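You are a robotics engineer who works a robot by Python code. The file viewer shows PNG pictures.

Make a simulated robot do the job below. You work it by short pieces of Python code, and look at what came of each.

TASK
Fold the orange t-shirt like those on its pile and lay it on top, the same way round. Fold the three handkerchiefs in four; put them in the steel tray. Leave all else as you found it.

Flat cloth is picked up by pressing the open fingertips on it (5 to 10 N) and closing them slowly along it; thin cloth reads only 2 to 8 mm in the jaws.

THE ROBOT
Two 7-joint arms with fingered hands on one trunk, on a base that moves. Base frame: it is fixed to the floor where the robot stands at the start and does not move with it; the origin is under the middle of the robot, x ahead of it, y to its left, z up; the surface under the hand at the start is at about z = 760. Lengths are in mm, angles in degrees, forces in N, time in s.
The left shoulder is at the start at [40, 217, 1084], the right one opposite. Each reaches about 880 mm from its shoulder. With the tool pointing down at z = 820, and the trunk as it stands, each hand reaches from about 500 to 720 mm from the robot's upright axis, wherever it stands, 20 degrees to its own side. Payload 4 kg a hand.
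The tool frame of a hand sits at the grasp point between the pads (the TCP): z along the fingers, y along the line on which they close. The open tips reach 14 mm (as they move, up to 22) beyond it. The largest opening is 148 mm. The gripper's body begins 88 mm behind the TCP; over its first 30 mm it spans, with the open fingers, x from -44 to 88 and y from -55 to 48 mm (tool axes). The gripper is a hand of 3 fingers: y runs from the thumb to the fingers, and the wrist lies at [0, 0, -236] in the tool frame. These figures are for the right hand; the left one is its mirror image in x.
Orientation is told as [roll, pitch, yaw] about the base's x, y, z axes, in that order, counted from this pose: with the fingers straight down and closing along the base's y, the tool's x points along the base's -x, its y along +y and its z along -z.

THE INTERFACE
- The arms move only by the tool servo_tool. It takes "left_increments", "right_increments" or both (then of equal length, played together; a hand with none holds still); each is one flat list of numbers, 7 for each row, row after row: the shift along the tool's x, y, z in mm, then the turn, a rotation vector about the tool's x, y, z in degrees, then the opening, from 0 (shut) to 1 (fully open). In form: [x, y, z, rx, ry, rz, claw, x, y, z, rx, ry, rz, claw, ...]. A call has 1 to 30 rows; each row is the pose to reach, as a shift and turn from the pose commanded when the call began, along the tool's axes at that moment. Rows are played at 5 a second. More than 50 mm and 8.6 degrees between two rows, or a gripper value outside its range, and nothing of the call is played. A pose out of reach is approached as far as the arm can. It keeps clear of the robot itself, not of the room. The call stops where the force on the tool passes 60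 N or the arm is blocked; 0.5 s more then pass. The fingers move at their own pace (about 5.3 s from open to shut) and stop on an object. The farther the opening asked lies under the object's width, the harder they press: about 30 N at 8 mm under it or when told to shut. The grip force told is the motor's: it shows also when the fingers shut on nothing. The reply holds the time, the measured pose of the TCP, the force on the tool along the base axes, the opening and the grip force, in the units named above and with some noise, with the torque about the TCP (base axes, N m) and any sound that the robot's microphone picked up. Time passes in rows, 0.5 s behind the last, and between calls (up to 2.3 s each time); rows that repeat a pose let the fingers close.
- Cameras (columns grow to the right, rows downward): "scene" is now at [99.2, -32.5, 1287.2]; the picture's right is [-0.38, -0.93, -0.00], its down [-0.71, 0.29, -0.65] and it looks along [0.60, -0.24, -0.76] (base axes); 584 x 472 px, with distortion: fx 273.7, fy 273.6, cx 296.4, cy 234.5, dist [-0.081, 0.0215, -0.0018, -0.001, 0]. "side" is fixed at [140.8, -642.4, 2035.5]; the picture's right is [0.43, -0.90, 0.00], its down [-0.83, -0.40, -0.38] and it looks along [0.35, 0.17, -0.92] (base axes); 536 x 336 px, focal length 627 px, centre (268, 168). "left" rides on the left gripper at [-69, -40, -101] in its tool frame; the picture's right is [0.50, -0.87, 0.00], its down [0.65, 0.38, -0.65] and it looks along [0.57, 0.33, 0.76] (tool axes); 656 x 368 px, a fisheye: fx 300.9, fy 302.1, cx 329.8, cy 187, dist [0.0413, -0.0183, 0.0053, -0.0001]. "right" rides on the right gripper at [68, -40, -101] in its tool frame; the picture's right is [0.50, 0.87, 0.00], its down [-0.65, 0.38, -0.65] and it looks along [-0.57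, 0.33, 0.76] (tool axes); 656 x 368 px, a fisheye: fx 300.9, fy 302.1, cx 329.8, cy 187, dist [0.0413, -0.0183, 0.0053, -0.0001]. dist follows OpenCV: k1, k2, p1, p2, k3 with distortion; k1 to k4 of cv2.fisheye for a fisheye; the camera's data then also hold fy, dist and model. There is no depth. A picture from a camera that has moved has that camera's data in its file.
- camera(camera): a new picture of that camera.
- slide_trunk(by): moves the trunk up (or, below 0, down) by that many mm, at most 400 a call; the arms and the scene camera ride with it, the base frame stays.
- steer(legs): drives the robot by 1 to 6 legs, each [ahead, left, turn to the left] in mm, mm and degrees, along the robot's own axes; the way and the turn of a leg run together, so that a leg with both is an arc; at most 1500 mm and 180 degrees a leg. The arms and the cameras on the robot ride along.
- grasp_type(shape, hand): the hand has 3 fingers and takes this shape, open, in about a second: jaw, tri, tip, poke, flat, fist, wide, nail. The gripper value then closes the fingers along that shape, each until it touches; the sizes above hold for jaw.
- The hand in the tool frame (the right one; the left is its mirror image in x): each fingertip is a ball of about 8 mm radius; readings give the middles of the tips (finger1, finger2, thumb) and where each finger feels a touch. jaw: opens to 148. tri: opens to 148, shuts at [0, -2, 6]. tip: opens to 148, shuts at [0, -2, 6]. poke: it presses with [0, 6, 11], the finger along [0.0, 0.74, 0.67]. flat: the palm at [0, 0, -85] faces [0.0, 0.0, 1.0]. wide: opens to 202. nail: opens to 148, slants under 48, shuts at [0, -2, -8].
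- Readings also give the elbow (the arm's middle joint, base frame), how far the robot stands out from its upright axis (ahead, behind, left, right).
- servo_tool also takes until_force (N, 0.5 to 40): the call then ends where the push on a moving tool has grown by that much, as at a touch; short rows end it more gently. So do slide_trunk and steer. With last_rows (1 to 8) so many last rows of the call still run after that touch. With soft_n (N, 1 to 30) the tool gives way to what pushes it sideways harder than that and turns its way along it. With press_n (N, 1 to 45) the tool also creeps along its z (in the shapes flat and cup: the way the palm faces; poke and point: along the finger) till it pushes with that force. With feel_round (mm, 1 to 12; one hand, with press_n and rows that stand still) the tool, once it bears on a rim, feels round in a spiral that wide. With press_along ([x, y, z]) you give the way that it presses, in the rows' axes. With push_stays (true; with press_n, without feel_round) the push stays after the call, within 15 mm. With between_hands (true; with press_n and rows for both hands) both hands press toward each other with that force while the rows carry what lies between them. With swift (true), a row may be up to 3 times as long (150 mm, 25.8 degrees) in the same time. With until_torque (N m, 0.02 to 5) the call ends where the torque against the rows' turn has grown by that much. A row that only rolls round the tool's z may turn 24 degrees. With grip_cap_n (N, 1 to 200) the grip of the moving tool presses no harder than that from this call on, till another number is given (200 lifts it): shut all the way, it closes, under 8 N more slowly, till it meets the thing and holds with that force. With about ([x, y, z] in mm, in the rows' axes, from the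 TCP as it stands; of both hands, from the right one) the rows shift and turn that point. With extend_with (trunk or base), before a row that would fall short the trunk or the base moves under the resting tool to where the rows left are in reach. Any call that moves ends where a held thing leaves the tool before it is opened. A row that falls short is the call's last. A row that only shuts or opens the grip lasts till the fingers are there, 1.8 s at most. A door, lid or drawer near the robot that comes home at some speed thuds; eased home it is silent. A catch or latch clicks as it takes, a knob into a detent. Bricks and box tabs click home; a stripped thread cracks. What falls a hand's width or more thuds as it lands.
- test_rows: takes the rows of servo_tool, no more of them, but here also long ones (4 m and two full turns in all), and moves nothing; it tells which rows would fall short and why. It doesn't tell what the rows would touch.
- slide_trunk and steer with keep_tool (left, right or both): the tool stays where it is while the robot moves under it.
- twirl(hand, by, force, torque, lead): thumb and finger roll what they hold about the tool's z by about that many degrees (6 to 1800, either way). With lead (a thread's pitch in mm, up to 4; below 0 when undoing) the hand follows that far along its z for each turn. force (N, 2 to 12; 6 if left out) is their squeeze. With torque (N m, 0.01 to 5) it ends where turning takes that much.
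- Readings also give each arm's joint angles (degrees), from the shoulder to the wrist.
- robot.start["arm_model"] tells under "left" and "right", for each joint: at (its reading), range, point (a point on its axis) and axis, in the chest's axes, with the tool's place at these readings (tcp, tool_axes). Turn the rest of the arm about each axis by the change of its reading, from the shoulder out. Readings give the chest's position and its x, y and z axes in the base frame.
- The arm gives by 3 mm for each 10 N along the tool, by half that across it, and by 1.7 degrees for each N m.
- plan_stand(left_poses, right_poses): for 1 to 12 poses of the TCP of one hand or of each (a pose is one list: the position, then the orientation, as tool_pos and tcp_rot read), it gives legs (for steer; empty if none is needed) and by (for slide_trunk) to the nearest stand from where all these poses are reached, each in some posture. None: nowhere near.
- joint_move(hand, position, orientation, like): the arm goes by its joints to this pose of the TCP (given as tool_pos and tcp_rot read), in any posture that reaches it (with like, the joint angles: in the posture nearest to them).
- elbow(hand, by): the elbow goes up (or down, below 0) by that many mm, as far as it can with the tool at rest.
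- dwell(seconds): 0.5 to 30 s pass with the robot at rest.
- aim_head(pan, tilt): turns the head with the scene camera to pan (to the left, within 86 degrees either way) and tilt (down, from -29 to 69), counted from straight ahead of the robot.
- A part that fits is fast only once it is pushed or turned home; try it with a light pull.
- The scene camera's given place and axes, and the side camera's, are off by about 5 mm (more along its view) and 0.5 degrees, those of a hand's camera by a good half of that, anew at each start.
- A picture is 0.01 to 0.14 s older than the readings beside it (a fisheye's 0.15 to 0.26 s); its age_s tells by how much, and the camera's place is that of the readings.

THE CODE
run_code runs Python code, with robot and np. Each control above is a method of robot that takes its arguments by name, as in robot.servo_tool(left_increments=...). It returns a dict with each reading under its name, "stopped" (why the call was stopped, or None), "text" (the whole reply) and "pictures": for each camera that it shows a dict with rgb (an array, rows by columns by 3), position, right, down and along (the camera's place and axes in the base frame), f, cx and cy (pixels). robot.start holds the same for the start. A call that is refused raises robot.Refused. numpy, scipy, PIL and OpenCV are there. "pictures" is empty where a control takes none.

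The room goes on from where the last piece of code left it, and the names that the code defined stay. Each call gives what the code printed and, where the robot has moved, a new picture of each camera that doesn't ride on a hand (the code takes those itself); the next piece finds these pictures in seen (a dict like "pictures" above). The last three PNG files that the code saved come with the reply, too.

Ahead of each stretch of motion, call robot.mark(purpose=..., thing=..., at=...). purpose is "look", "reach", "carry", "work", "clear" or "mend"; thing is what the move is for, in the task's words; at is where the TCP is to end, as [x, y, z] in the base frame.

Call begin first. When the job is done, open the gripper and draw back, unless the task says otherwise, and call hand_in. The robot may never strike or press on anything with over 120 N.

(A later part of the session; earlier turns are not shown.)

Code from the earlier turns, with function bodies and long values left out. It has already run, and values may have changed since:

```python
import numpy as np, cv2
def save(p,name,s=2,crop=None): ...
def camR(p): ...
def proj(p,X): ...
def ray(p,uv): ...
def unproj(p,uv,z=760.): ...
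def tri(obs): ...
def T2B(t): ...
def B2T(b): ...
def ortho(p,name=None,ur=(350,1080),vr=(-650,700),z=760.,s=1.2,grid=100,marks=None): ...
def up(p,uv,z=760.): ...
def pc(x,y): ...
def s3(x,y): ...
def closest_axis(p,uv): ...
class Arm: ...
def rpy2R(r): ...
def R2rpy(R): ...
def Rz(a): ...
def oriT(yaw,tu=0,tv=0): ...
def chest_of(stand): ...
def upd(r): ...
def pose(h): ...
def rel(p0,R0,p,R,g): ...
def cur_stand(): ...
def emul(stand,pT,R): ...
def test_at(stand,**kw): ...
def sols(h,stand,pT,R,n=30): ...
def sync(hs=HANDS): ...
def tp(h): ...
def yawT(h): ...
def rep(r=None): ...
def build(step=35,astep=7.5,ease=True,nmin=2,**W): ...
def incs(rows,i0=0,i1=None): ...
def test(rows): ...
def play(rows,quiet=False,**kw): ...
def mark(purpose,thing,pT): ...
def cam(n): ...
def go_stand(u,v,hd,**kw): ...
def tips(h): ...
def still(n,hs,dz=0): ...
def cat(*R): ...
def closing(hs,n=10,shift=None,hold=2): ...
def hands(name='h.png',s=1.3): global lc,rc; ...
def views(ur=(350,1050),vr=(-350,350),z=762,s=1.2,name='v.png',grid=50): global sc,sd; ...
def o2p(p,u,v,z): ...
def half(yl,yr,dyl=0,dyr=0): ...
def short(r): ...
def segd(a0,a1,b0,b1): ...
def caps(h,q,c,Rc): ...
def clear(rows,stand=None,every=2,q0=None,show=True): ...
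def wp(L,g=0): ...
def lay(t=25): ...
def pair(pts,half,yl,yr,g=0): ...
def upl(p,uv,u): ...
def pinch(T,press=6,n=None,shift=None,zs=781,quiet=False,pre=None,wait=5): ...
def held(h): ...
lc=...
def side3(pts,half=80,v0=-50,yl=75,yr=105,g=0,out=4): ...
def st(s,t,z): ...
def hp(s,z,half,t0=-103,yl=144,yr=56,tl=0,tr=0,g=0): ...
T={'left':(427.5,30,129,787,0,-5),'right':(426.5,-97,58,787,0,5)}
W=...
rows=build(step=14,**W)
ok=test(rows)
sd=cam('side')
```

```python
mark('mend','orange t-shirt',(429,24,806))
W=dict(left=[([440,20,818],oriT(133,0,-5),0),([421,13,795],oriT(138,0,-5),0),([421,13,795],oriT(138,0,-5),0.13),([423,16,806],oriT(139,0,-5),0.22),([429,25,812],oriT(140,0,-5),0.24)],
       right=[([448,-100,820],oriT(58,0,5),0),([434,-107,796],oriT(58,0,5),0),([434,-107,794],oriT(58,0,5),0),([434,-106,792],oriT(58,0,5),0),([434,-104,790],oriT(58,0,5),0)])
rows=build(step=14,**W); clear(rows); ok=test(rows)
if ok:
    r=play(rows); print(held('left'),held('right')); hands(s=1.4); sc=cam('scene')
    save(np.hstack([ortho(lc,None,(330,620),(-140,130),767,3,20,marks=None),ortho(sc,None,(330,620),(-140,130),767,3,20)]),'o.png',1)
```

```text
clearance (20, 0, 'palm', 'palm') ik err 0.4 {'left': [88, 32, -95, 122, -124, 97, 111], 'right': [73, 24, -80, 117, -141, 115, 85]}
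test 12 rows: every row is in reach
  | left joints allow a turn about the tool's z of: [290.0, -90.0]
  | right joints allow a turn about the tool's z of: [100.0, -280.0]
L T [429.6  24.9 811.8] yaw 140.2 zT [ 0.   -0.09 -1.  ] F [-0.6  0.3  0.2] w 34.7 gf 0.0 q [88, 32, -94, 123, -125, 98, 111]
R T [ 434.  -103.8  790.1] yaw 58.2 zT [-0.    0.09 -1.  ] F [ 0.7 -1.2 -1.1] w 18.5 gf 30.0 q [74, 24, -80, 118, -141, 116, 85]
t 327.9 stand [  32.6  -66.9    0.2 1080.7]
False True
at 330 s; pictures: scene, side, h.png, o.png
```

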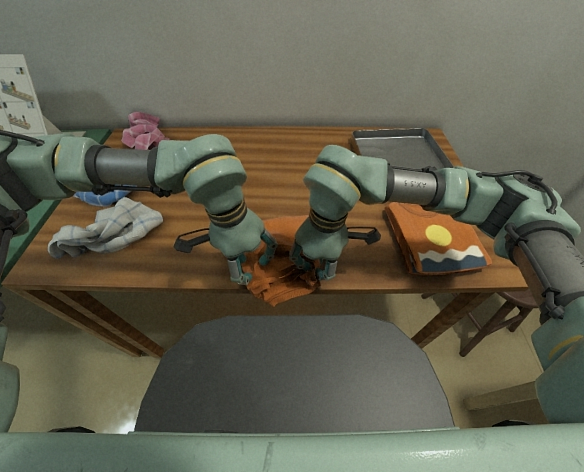

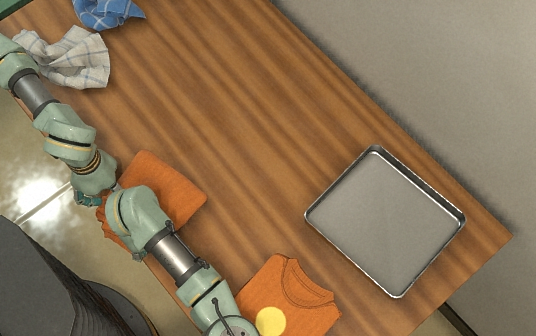

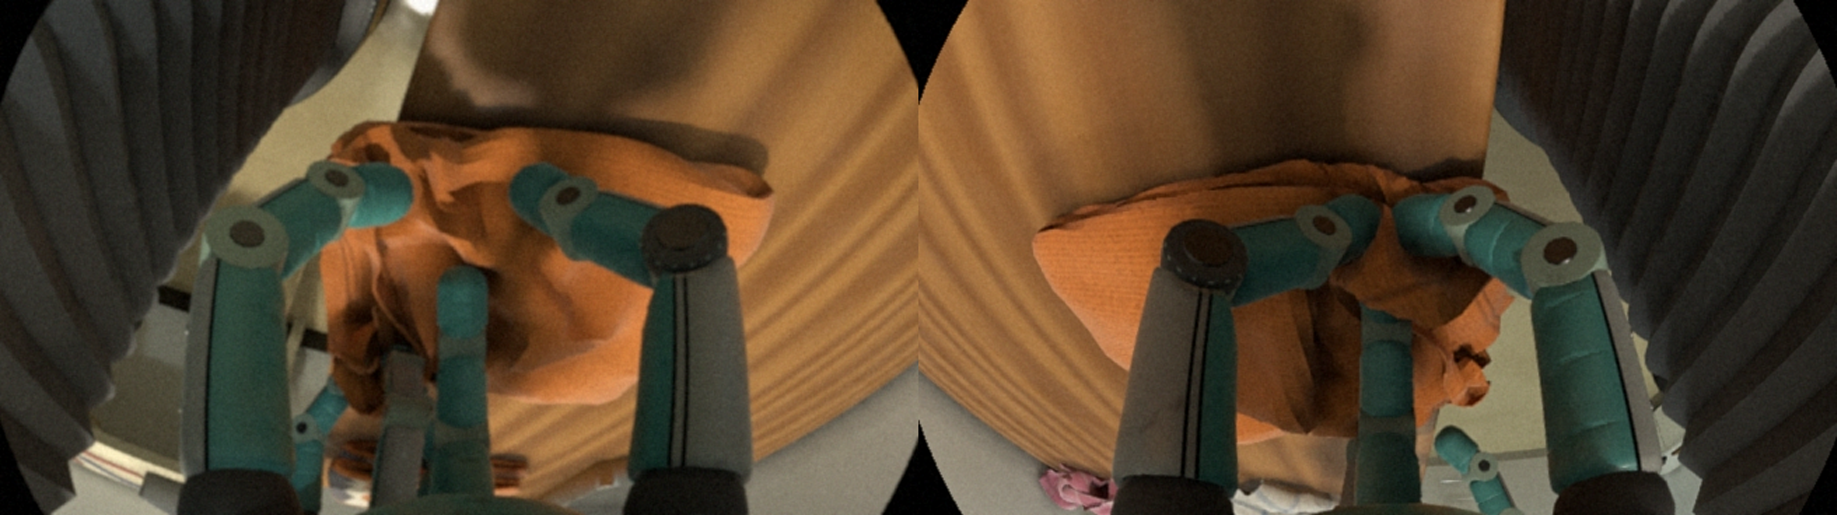

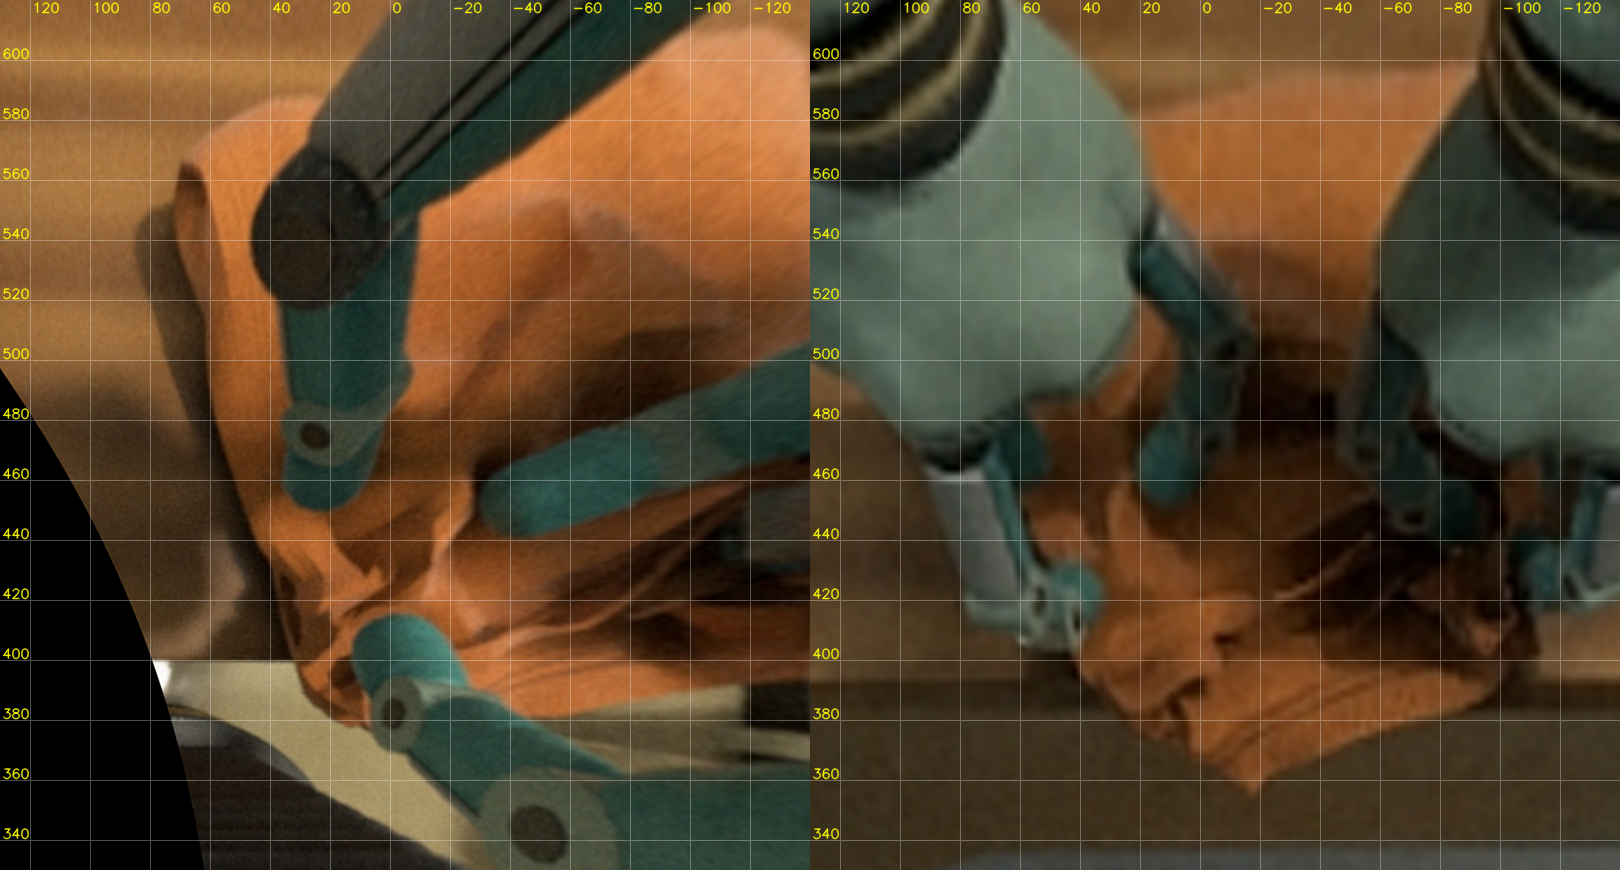

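```python
mark('mend','orange t-shirt',(433,19,779))
rows=build(step=16,left=[([433,19,778],oriT(138,0,-5),0.28)]); clear(rows); ok=test(rows)
if ok:
    r=pinch({'left':(433,19.5,138,788,0,-5)},press=8,n=11,pre={'left':[([432,22,806],oriT(139,0,-5),0.28)]},wait=8)
    print(held('left'),held('right')); hands('h0.png',s=1.4)
    if held('left'):
        mark('carry','orange t-shirt',(466,-98,838))
        W=dict(left=[([436,20,797],oriT(138,0,-5),0),([463,23,838],oriT(138,0,-5),0)],right=[([437,-102,799],oriT(58,0,5),0),([466,-98,838],oriT(58,0,5),0)])
        rows=build(step=14,**W); clear(rows)
        if test(rows):
            r=play(rows); print(held('left'),held('right')); hands(s=1.4); sc=cam('scene'); save(sc,'s.png',5,(190,180,370,320))
```

```text
clearance (22, 4, 'palm', 'palm') ik err 0.2 {'left': [85, 30, -97, 120, -127, 95, 109], 'right': [74, 24, -80, 118, -141, 116, 85]}
test 5 rows: every row is in reach
  | left_mean force: [-0.43, 0.95, 6.12]
  | right_mean force: [0.06, -1.3, -0.98]
  | left joints allow a turn about the tool's z of: [300.0, -90.0]
L T [433.8  18.2 776.7] yaw 138.1 zT [ 0.   -0.09 -1.  ] F [-1.1  1.   8.1] w 17.4 gf 29.9 q [84, 31, -96, 121, -128, 95, 110]
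R T [ 433.7 -103.7  789.9] yaw 58.2 zT [-0.    0.09 -1.  ] F [ 0.6 -1.2 -1. ] w 18.5 gf 29.7 q [74, 24, -80, 118, -141, 116, 85]
t 339.0 stand [  32.6  -66.9    0.2 1080.8]
True True
clearance (21, 7, 'palm', 'palm') ik err 0.1 {'left': [91, 31, -94, 115, -120, 99, 102], 'right': [80, 23, -78, 111, -136, 118, 79]}
test 8 rows: every row is in reach
  | left joints allow a turn about the tool's z of: [280.0, -100.0]
  | right joints allow a turn about the tool's z of: [110.0, -270.0]
L T [462.9  23.  838.8] yaw 138.0 zT [-0.   -0.08 -1.  ] F [-1.2 -0.2 -0.2] w 17.3 gf 30.0 q [92, 31, -93, 116, -120, 99, 102]
R T [466.  -97.5 837.7] yaw 58.2 zT [-0.    0.09 -1.  ] F [ 0.2 -0.7 -1.1] w 18.5 gf 30.3 q [80, 22, -78, 111, -136, 118, 80]
t 342.1 stand [  32.6  -66.9    0.2 1080.7]
True True
at 342 s; pictures: scene, side, h0.png, h.png, s.png
```

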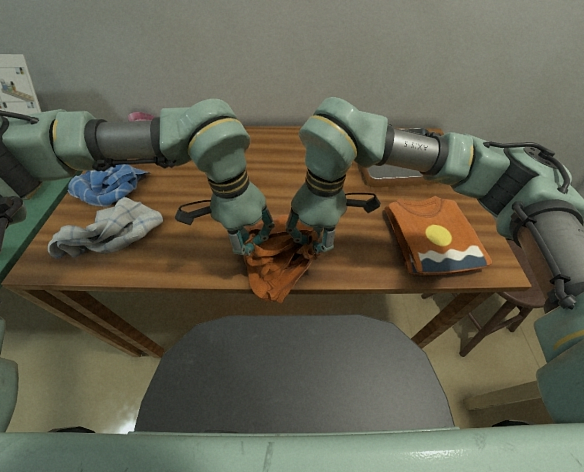

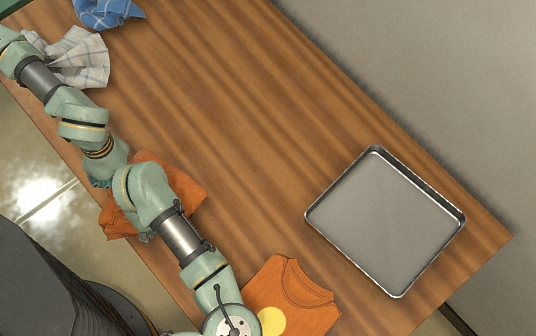

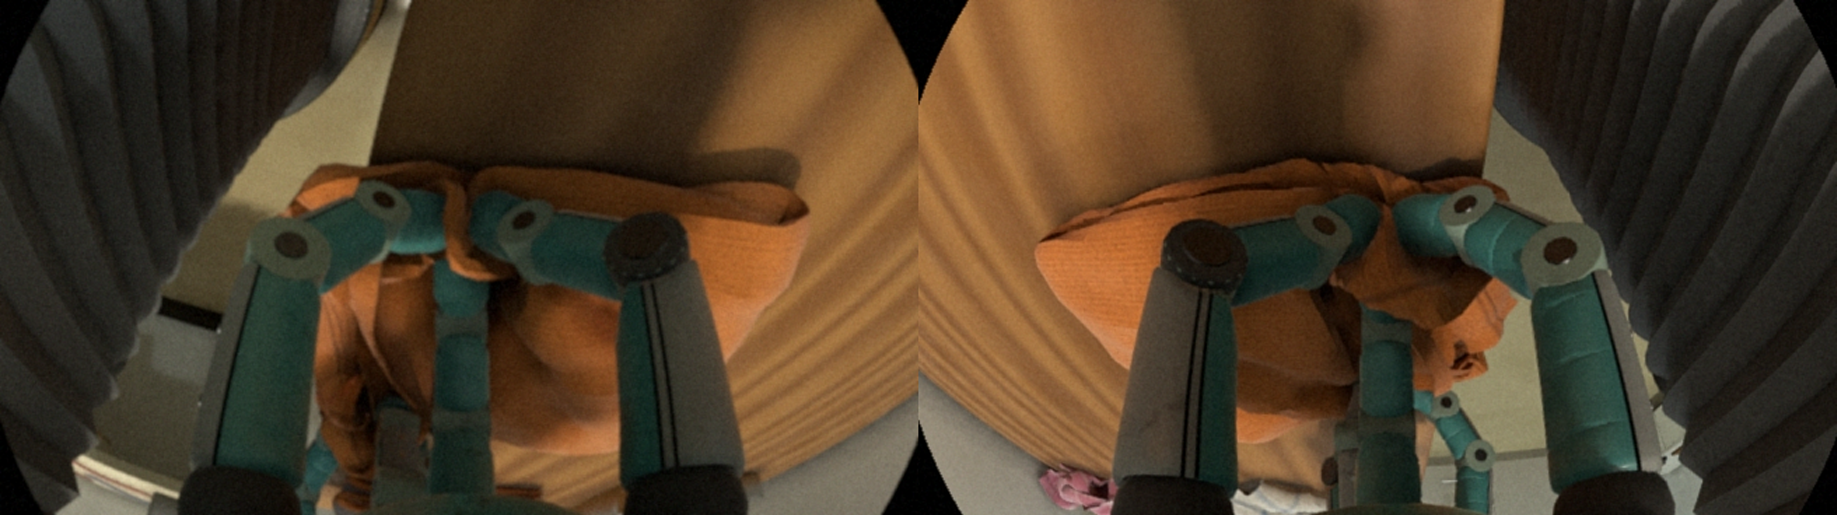

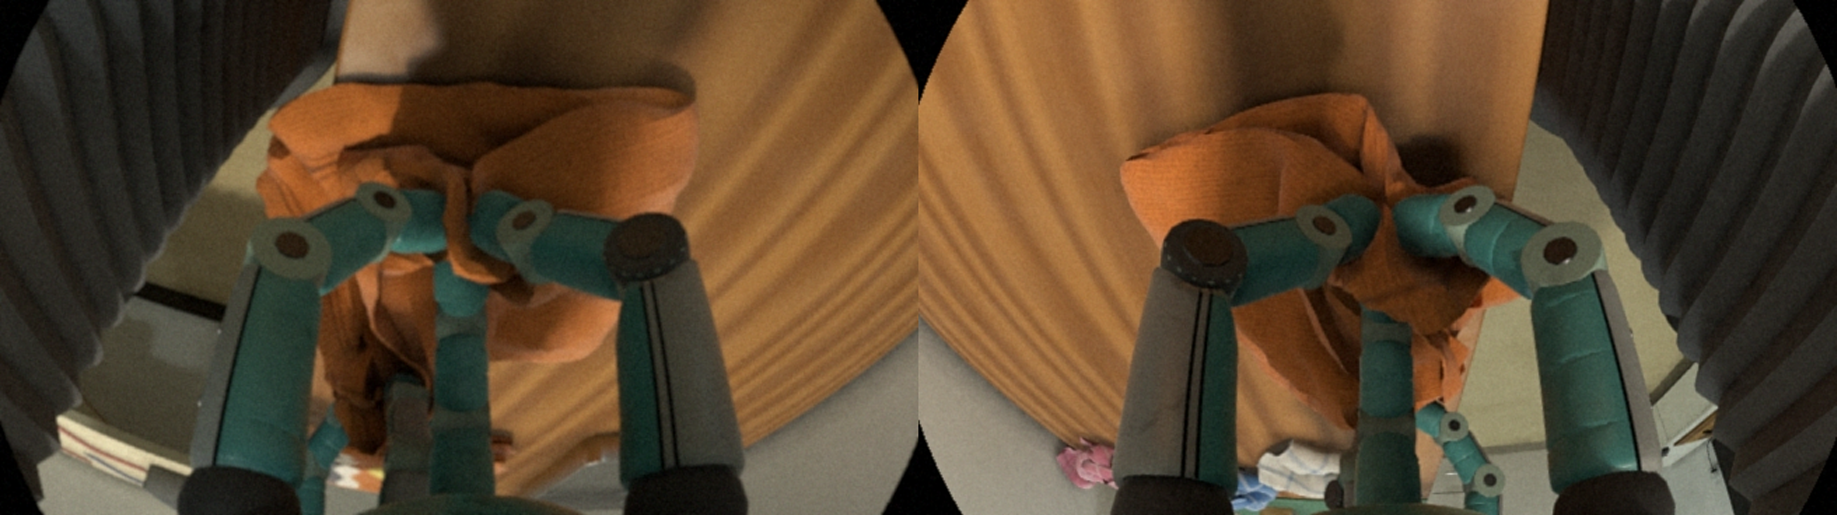

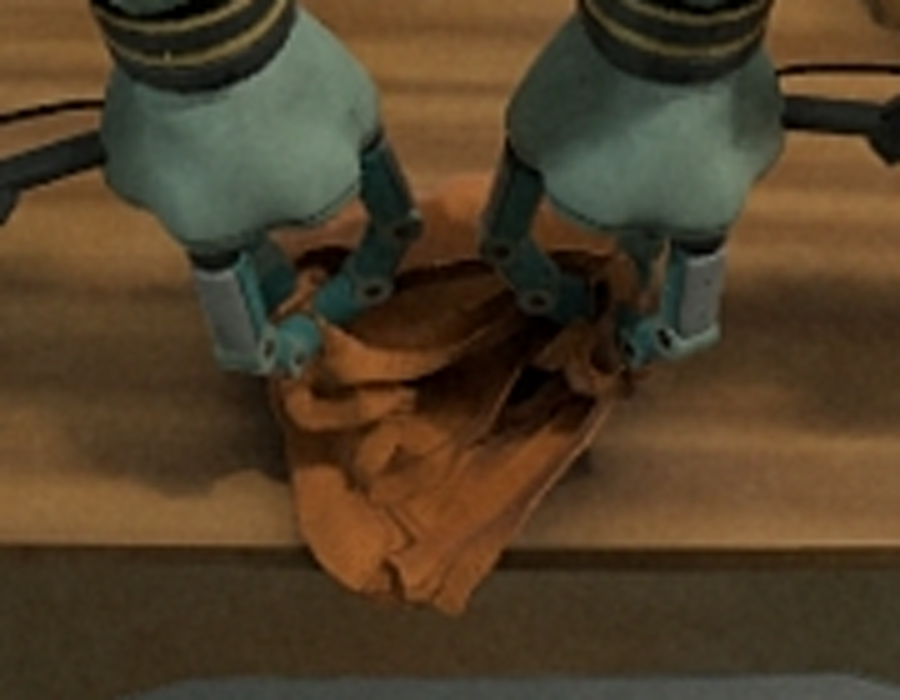

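```python
sd=cam('side')
save(np.hstack([ortho(lc,None,(330,620),(-140,130),765,3,20),ortho(sd,None,(330,620),(-140,130),765,3,20)]),'o.png',1)
```

```text
at 342 s; pictures: o.png
```

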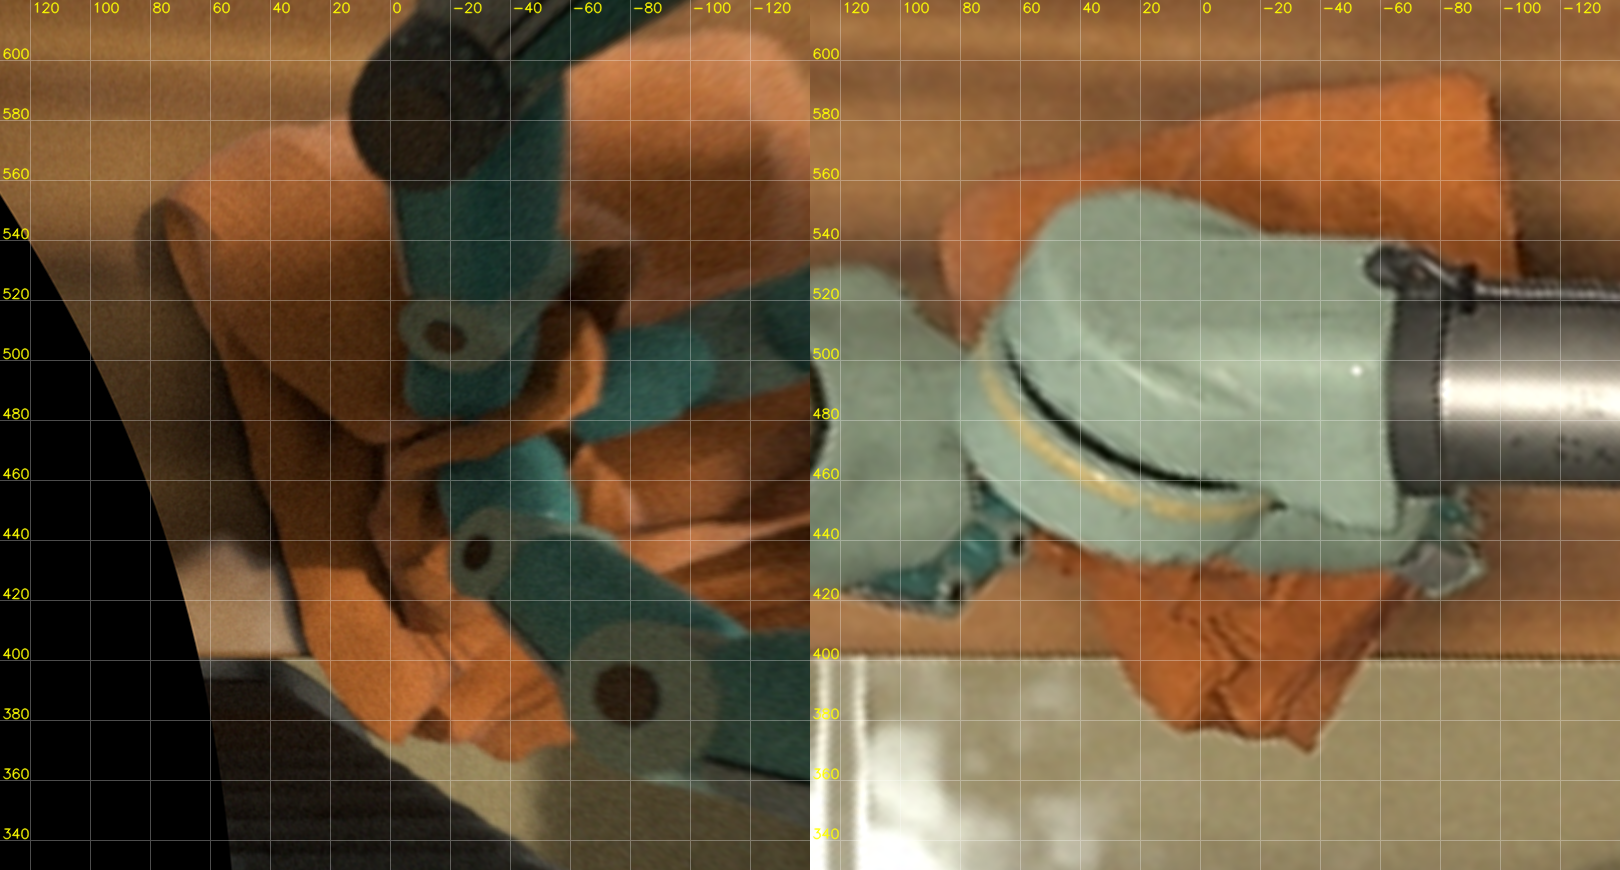

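```python
mark('mend','orange t-shirt',(432,18,812))
W=dict(left=[([452,10,818],oriT(138,0,-5),0),([437,-3,793],oriT(138,0,-5),0),([437,-3,793],oriT(138,0,-5),0.12),([436,0,808],oriT(139,0,-5),0.2),([432,18,816],oriT(139,0,-5),0.26)],
       right=[([452,-112,820],oriT(58,0,5),0),([438,-121,798],oriT(58,0,5),0),([438,-121,796],oriT(58,0,5),0),([437,-120,793],oriT(58,0,5),0),([436,-108,790],oriT(58,0,5),0)])
rows=build(step=14,**W); clear(rows); ok=test(rows)
if ok:
    r=play(rows); print(held('left'),held('right')); hands(s=1.4); sc=cam('scene')
    save(np.hstack([ortho(lc,None,(330,620),(-140,130),767,3,20,marks=None),ortho(sc,None,(330,620),(-140,130),767,3,20)]),'o.png',1); save(lc,'l.png',2.4)
```

```text
clearance (18, 6, 'palm', 'palm') ik err 0.4 {'left': [88, 31, -94, 121, -124, 98, 109], 'right': [73, 25, -80, 117, -140, 115, 84]}
test 13 rows: every row is in reach
  | left joints allow a turn about the tool's z of: [290.0, -90.0]
  | right joints allow a turn about the tool's z of: [100.0, -280.0]
L T [431.4  17.9 817. ] yaw 138.9 zT [-0.   -0.08 -1.  ] F [ 0.1  0.1 -0.8] w 37.4 gf 0.0 q [88, 31, -94, 122, -124, 99, 110]
R T [ 436.  -107.2  789.8] yaw 58.2 zT [-0.    0.09 -1.  ] F [ 1.  -1.4 -0.8] w 18.5 gf 30.5 q [74, 24, -81, 118, -140, 115, 85]
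t 345.3 stand [  32.6  -66.9    0.2 1080.7]
False True
at 345 s; pictures: scene, side, h.png, o.png, l.png
```

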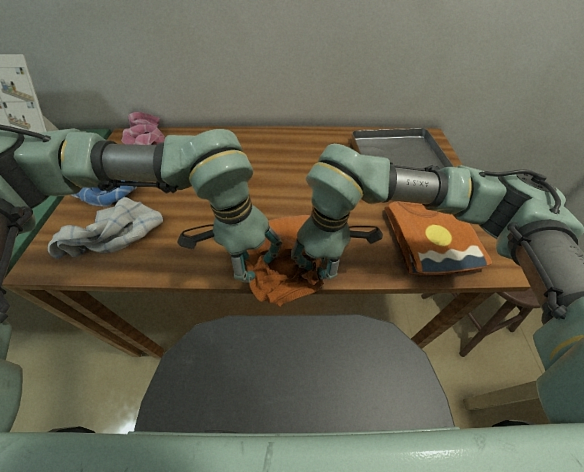

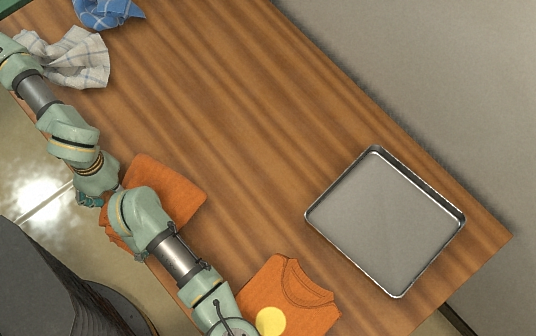

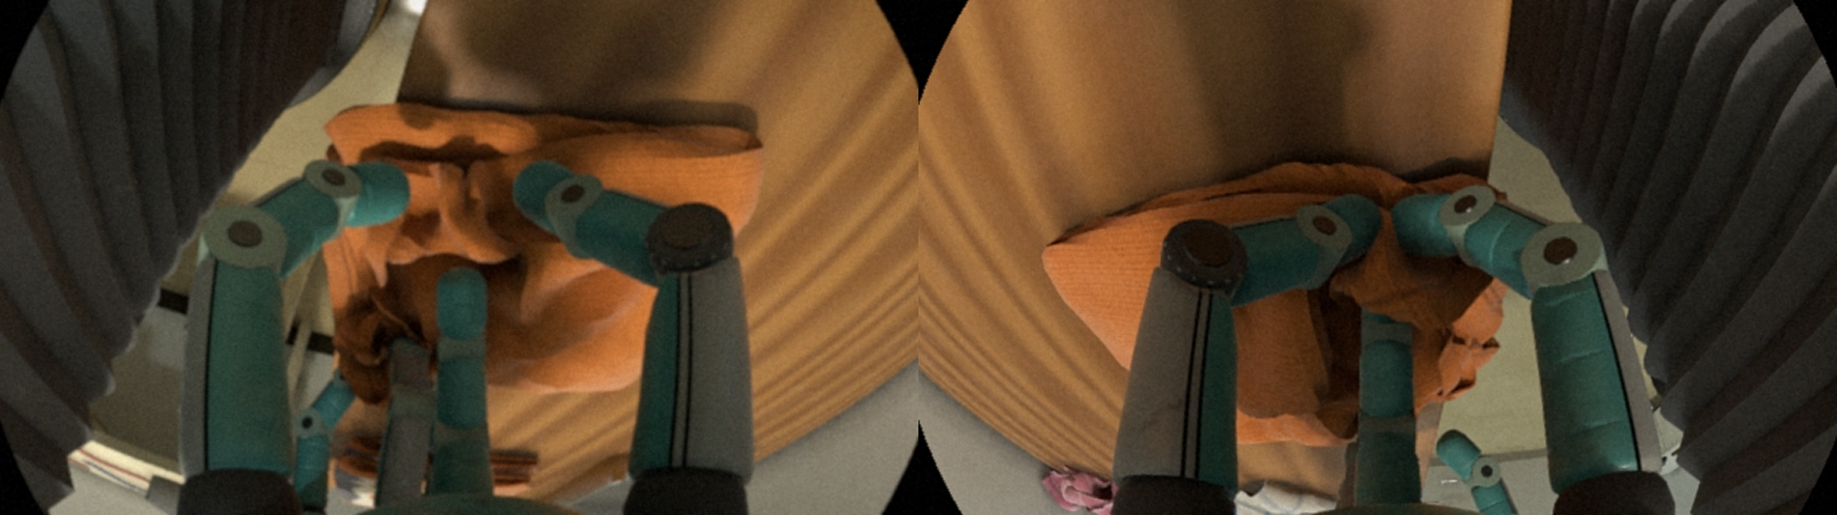

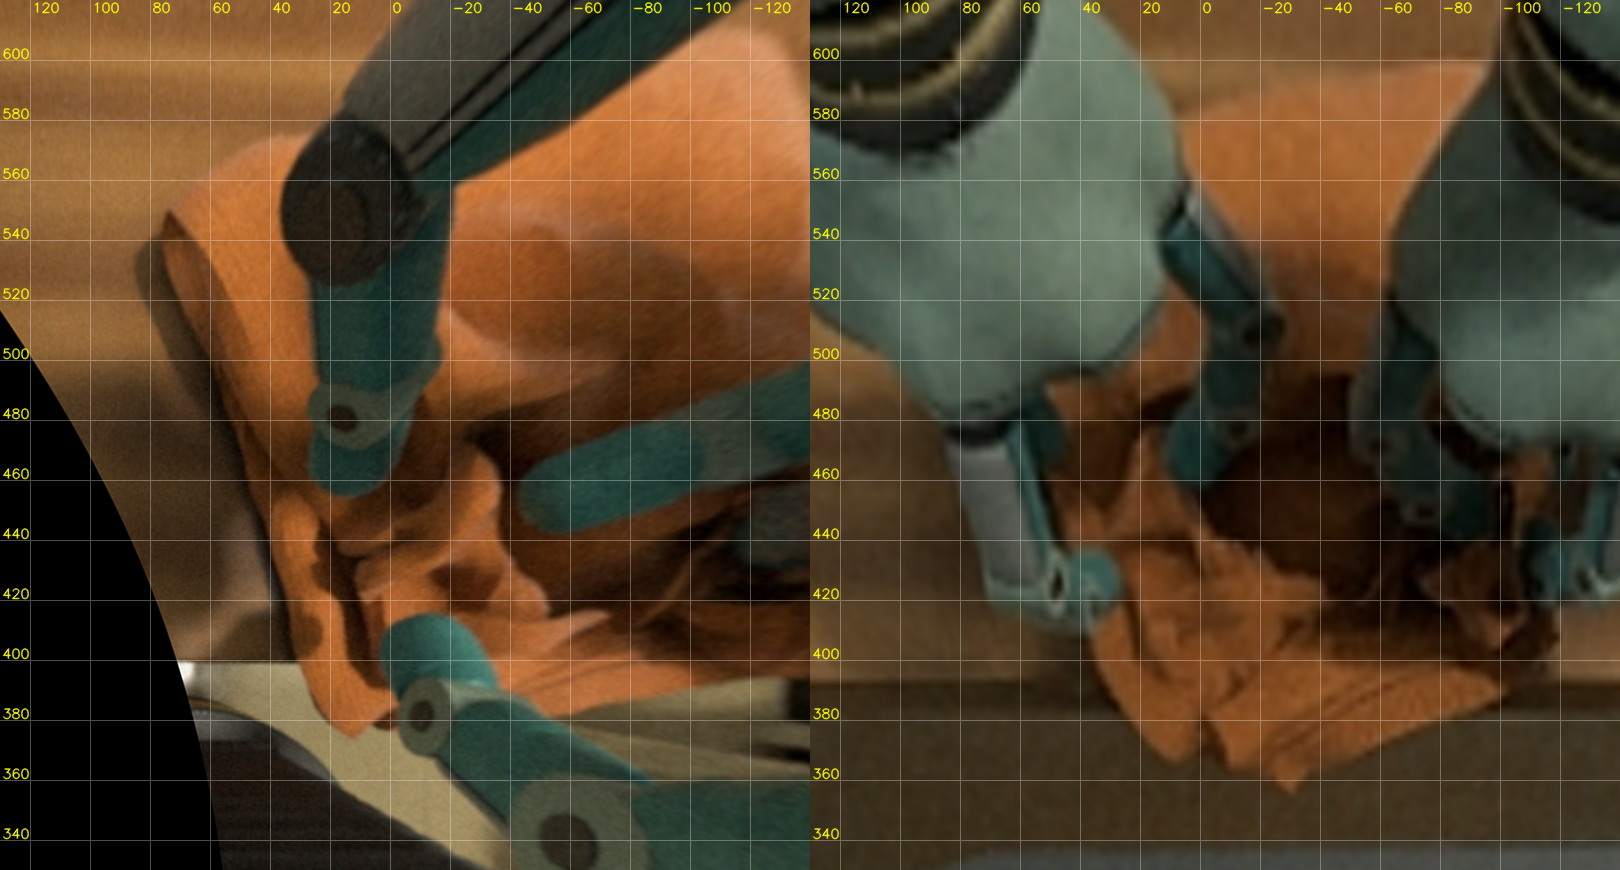

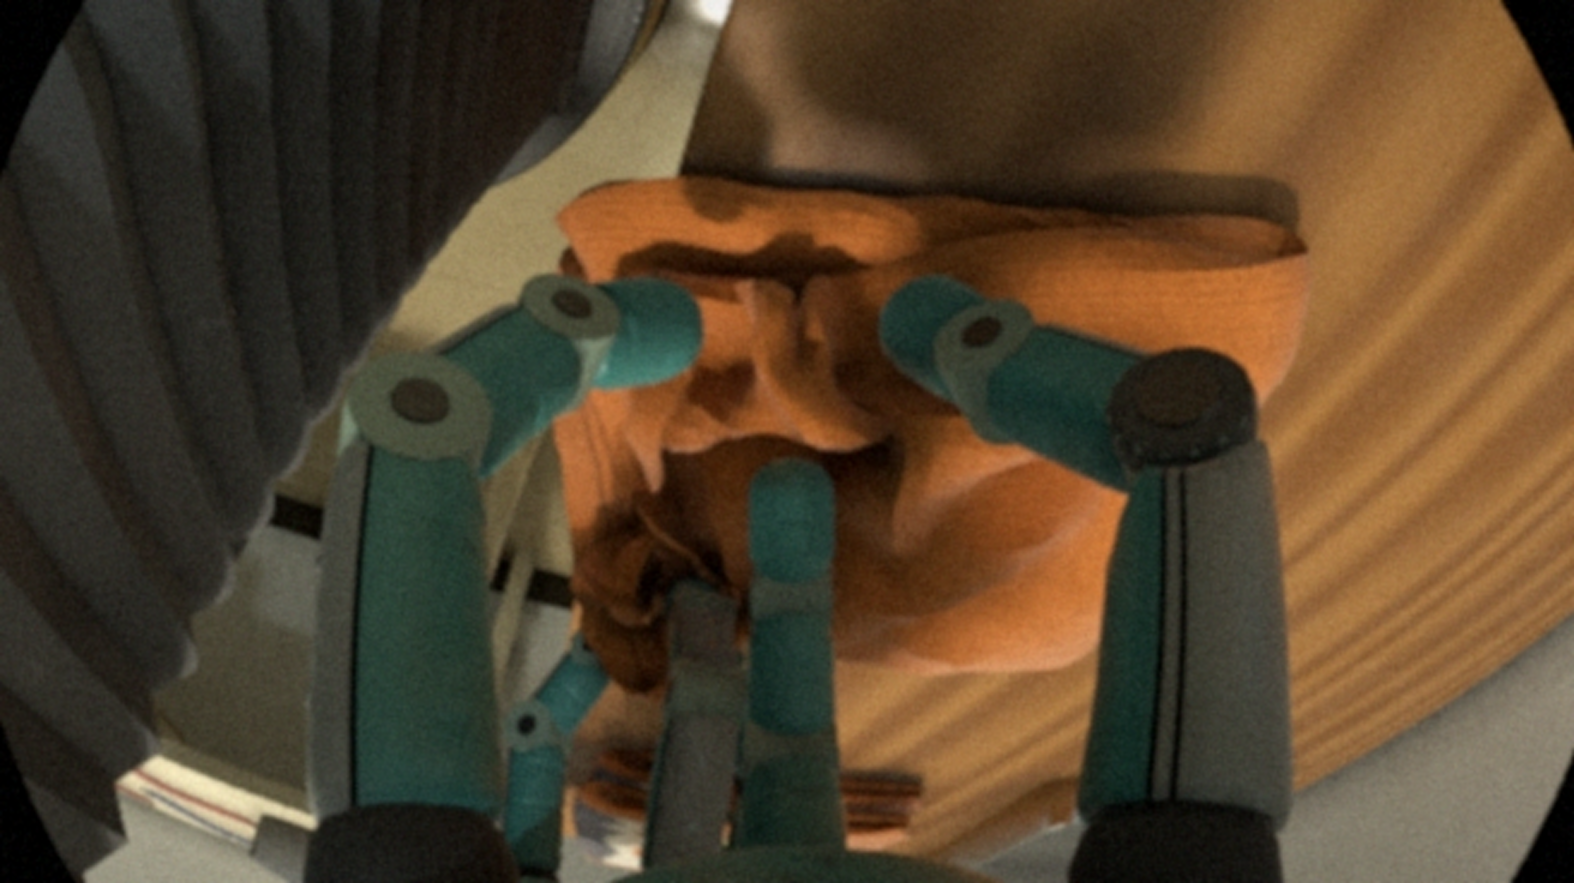

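```python
mark('mend','orange t-shirt',(430,20,777))
r=pinch({'left':(430,20,138,787,0,-8)},press=8,n=10,pre={'left':[([430.5,22,805],oriT(138,0,-7),0.24)]},wait=8)
print(held('left'),held('right'),tips('left').round(1)); hands('h0.png',s=1.4)
if held('left'):
    mark('carry','orange t-shirt',(466,-98,838))
    W=dict(left=[([433,20,797],oriT(138,0,-7),0),([460,23,838],oriT(138,0,-5),0)],right=[([439,-104,799],oriT(58,0,5),0),([466,-98,838],oriT(58,0,5),0)])
    rows=build(step=14,**W); clear(rows)
    if test(rows):
        r=play(rows); print(held('left'),held('right')); hands(s=1.4); sc=cam('scene'); save(sc,'s.png',5,(190,180,370,320))
```

```text
| left_mean force: [-0.52, 0.44, 6.29]
  | right_mean force: [0.14, -1.6, -0.82]
  | left joints allow a turn about the tool's z of: [300.0, -90.0]
L T [430.   17.7 776.5] yaw 137.5 zT [-0.   -0.14 -0.99] F [-0.8 -0.8  8.1] w 19.0 gf 30.4 q [82, 33, -94, 122, -128, 93, 109]
R T [ 435.8 -107.4  790.1] yaw 58.2 zT [-0.    0.09 -1.  ] F [ 0.7 -1.3 -0.7] w 18.5 gf 29.9 q [74, 24, -81, 118, -140, 115, 85]
t 352.6 stand [  32.6  -66.9    0.2 1080.8]
True True [[422.6  19.9 774.7]
 [432.8   7.9 776.1]
 [436.4  24.2 774.4]]
clearance (21, 7, 'palm', 'palm') ik err 0.2 {'left': [91, 31, -93, 115, -120, 99, 102], 'right': [80, 23, -78, 111, -135, 117, 79]}
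test 8 rows: every row is in reach
  | left joints allow a turn about the tool's z of: [280.0, -100.0]
  | right joints allow a turn about the tool's z of: [110.0, -270.0]
L T [459.8  23.6 838.8] yaw 137.9 zT [-0.01 -0.09 -1.  ] F [-0.7  0.3 -1. ] w 17.8 gf 29.9 q [91, 31, -92, 116, -120, 100, 102]
R T [465.8 -97.3 837.5] yaw 58.2 zT [-0.    0.09 -1.  ] F [ 0.2 -1.4 -1.5] w 18.5 gf 30.0 q [80, 22, -78, 111, -135, 118, 80]
t 354.8 stand [  32.6  -66.9    0.2 1080.6]
True True
at 355 s; pictures: scene, side, h0.png, h.png, s.png
```

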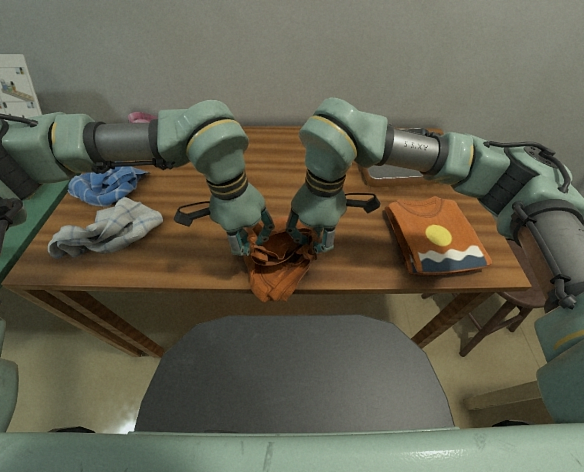

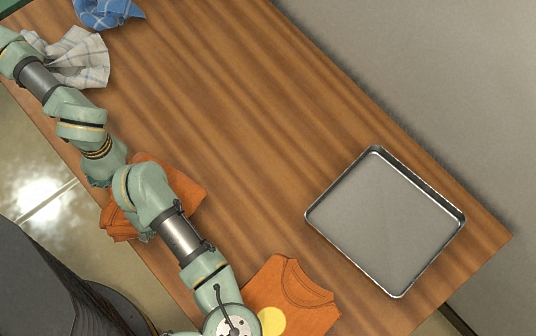

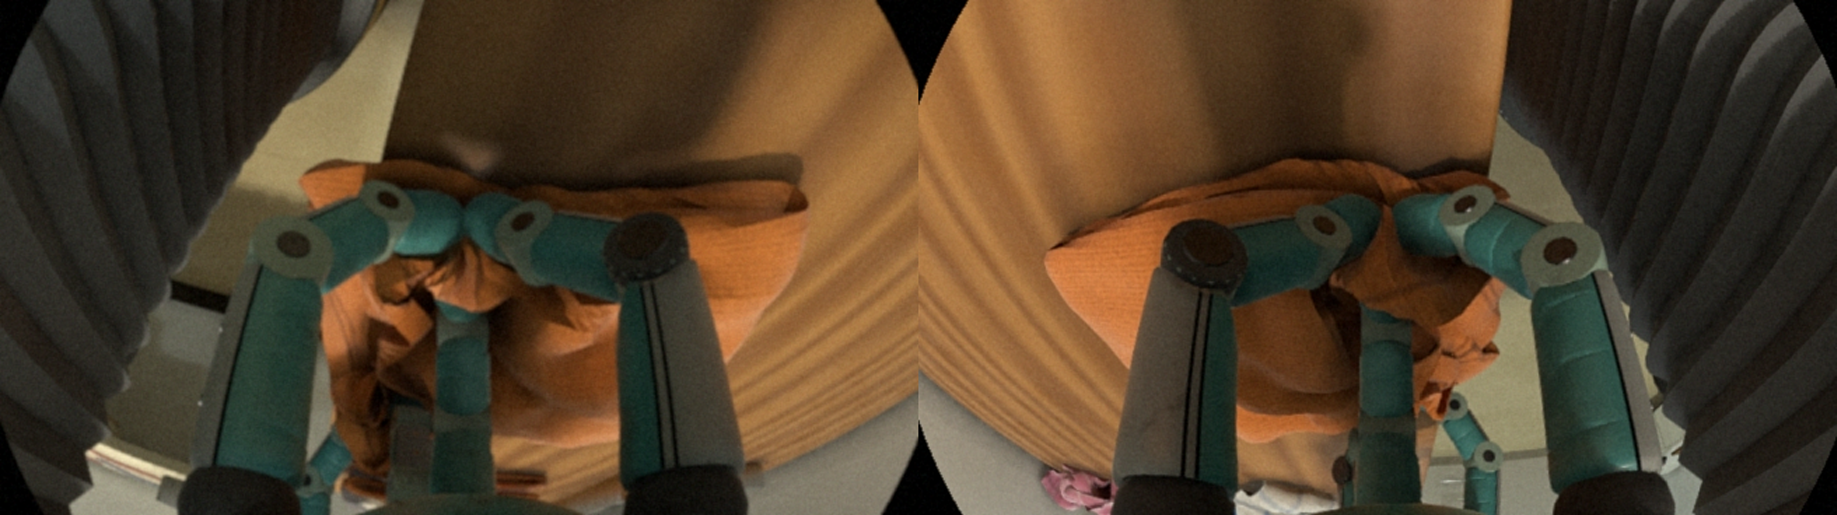

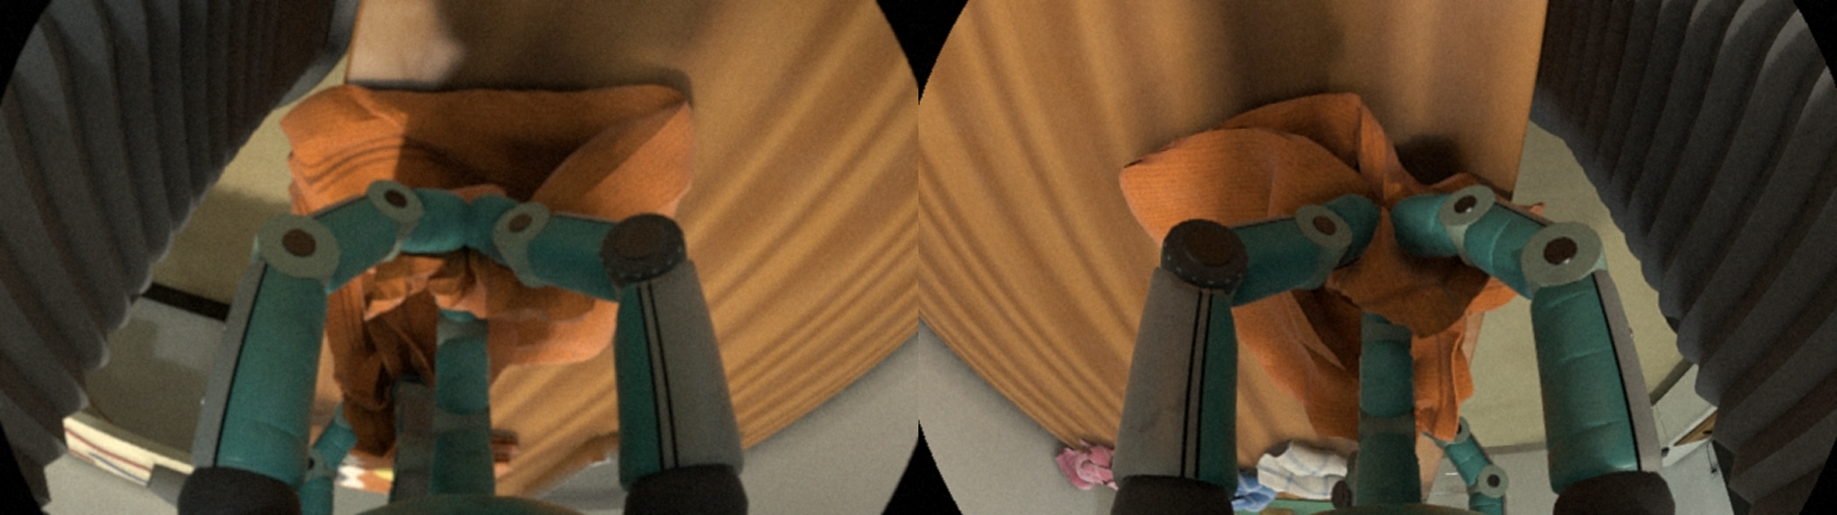

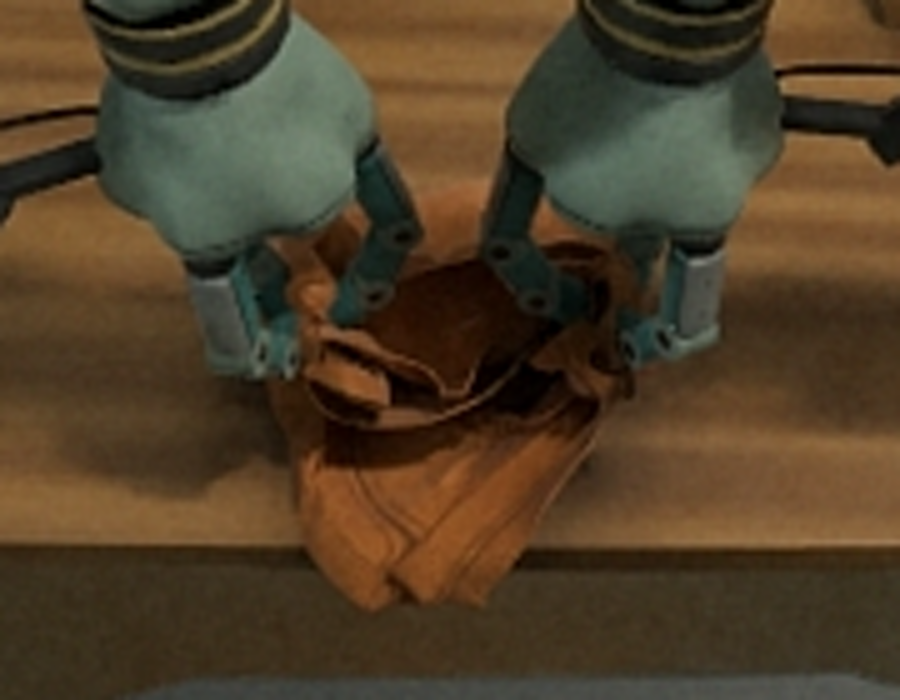

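```python
def oriAz(yaw,tilt,az):
    """tips lean by tilt toward azimuth az (table frame)"""
    return oriT(yaw,tilt*np.cos(np.radians(az)),tilt*np.sin(np.radians(az)))
for su in (-90,-120,-150,-190):
  for tilt,az in ((60,0),(70,0),(70,-12),(80,-10)):
    R=oriAz(150+az,tilt,az)
    t=short(test_at((su,-67,0,1080),left=[([380,30,850],oriAz(145,30,az)),([335,15,775],R),([392,10,772],R)],right=[([428,-108,792],oriT(58,0,5))]*3))
    print(su,tilt,az,t[:230])
```

```text
-90 60 0 left hand would fall short: row 2, 3 (row 2: joint 5 at its end (1 is at the shoulder); short by 62.0 mm and 21.0 degrees; another posture of the arm reaches the last pose; with extend_with the robot looks for a place from which t
-90 70 0 left hand would fall short: row 2, 3 (row 2: joint 5, 7 at its end (1 is at the shoulder); short by 67.0 mm and 30.0 degrees; another posture of the arm reaches the last pose; with extend_with the robot looks for a place from whic
-90 70 -12 left hand would fall short: row 2, 3 (row 2: joint 5 at its end (1 is at the shoulder); short by 72.0 mm and 32.0 degrees; another posture of the arm reaches the last pose; with extend_with the robot looks for a place from which t
-90 80 -10 left hand would fall short: row 2, 3 (row 2: joint 5 at its end (1 is at the shoulder); short by 75.0 mm and 43.0 degrees; another posture of the arm reaches the last pose; with extend_with the robot looks for a place from which t
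-120 60 0 left hand would fall short: row 2, 3 (row 2: joint 5, 7 at its end (1 is at the shoulder); short by 56.0 mm and 19.0 degrees; another posture of the arm reaches the last pose; with extend_with the robot looks for a place from whic
-120 70 0 left hand would fall short: row 2, 3 (row 2: joint 5, 7 at its end (1 is at the shoulder); short by 63.0 mm and 28.0 degrees; another posture of the arm reaches the last pose; with extend_with the robot looks for a place from whic
-120 70 -12 left hand would fall short: row 2, 3 (row 2: joint 5 at its end (1 is at the shoulder); short by 69.0 mm and 31.0 degrees; another posture of the arm reaches the last pose; with extend_with the robot looks for a place from which t
-120 80 -10 left hand would fall short: row 2, 3 (row 2: joint 5 at its end (1 is at the shoulder); short by 72.0 mm and 41.0 degrees; another posture of the arm reaches the last pose; with extend_with the robot looks for a place from which t
-150 60 0 left hand would fall short: row 2, 3 (row 2: joint 5, 7 at its end (1 is at the shoulder); short by 52.0 mm and 18.0 degrees; another posture of the arm reaches the last pose; with extend_with the robot looks for a place from whic
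-150 70 0 left hand would fall short: row 2, 3 (row 2: joint 5, 7 at its end (1 is at the shoulder); short by 60.0 mm and 27.0 degrees; another posture of the arm reaches the last pose; with extend_with the robot looks for a place from whic
-150 70 -12 left hand would fall short: row 2, 3 (row 2: joint 5 at its end (1 is at the shoulder); short by 65.0 mm and 29.0 degrees; another posture of the arm reaches the last pose; with extend_with the robot looks for a place from which t
-150 80 -10 left hand would fall short: row 2, 3 (row 2: joint 5 at its end (1 is at the shoulder); short by 69.0 mm and 39.0 degrees; another posture of the arm reaches the last pose; with extend_with the robot looks for a place from which t
-190 60 0 left hand would fall short: row 2, 3 (row 2: joint 5, 7 at its end (1 is at the shoulder); short by 46.0 mm and 16.0 degrees; another posture of the arm reaches the last pose; with extend_with the robot looks for a place from whic
-190 70 0 left hand would fall short: row 2, 3 (row 2: joint 5, 7 at its end (1 is at the shoulder); short by 55.0 mm and 25.0 degrees; another posture of the arm reaches the last pose; with extend_with the robot looks for a place from whic
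-190 70 -12 left hand would fall short: row 2, 3 (row 2: joint 5 at its end (1 is at the shoulder); short by 61.0 mm and 28.0 degrees; another posture of the arm reaches the last pose; with extend_with the robot looks for a place from which t
-190 80 -10 left hand would fall short: row 2, 3 (row 2: joint 5 at its end (1 is at the shoulder); short by 66.0 mm and 38.0 degrees; another posture of the arm reaches the last pose; with extend_with the robot looks for a place from which t
at 355 s; pictures: scene, side
```

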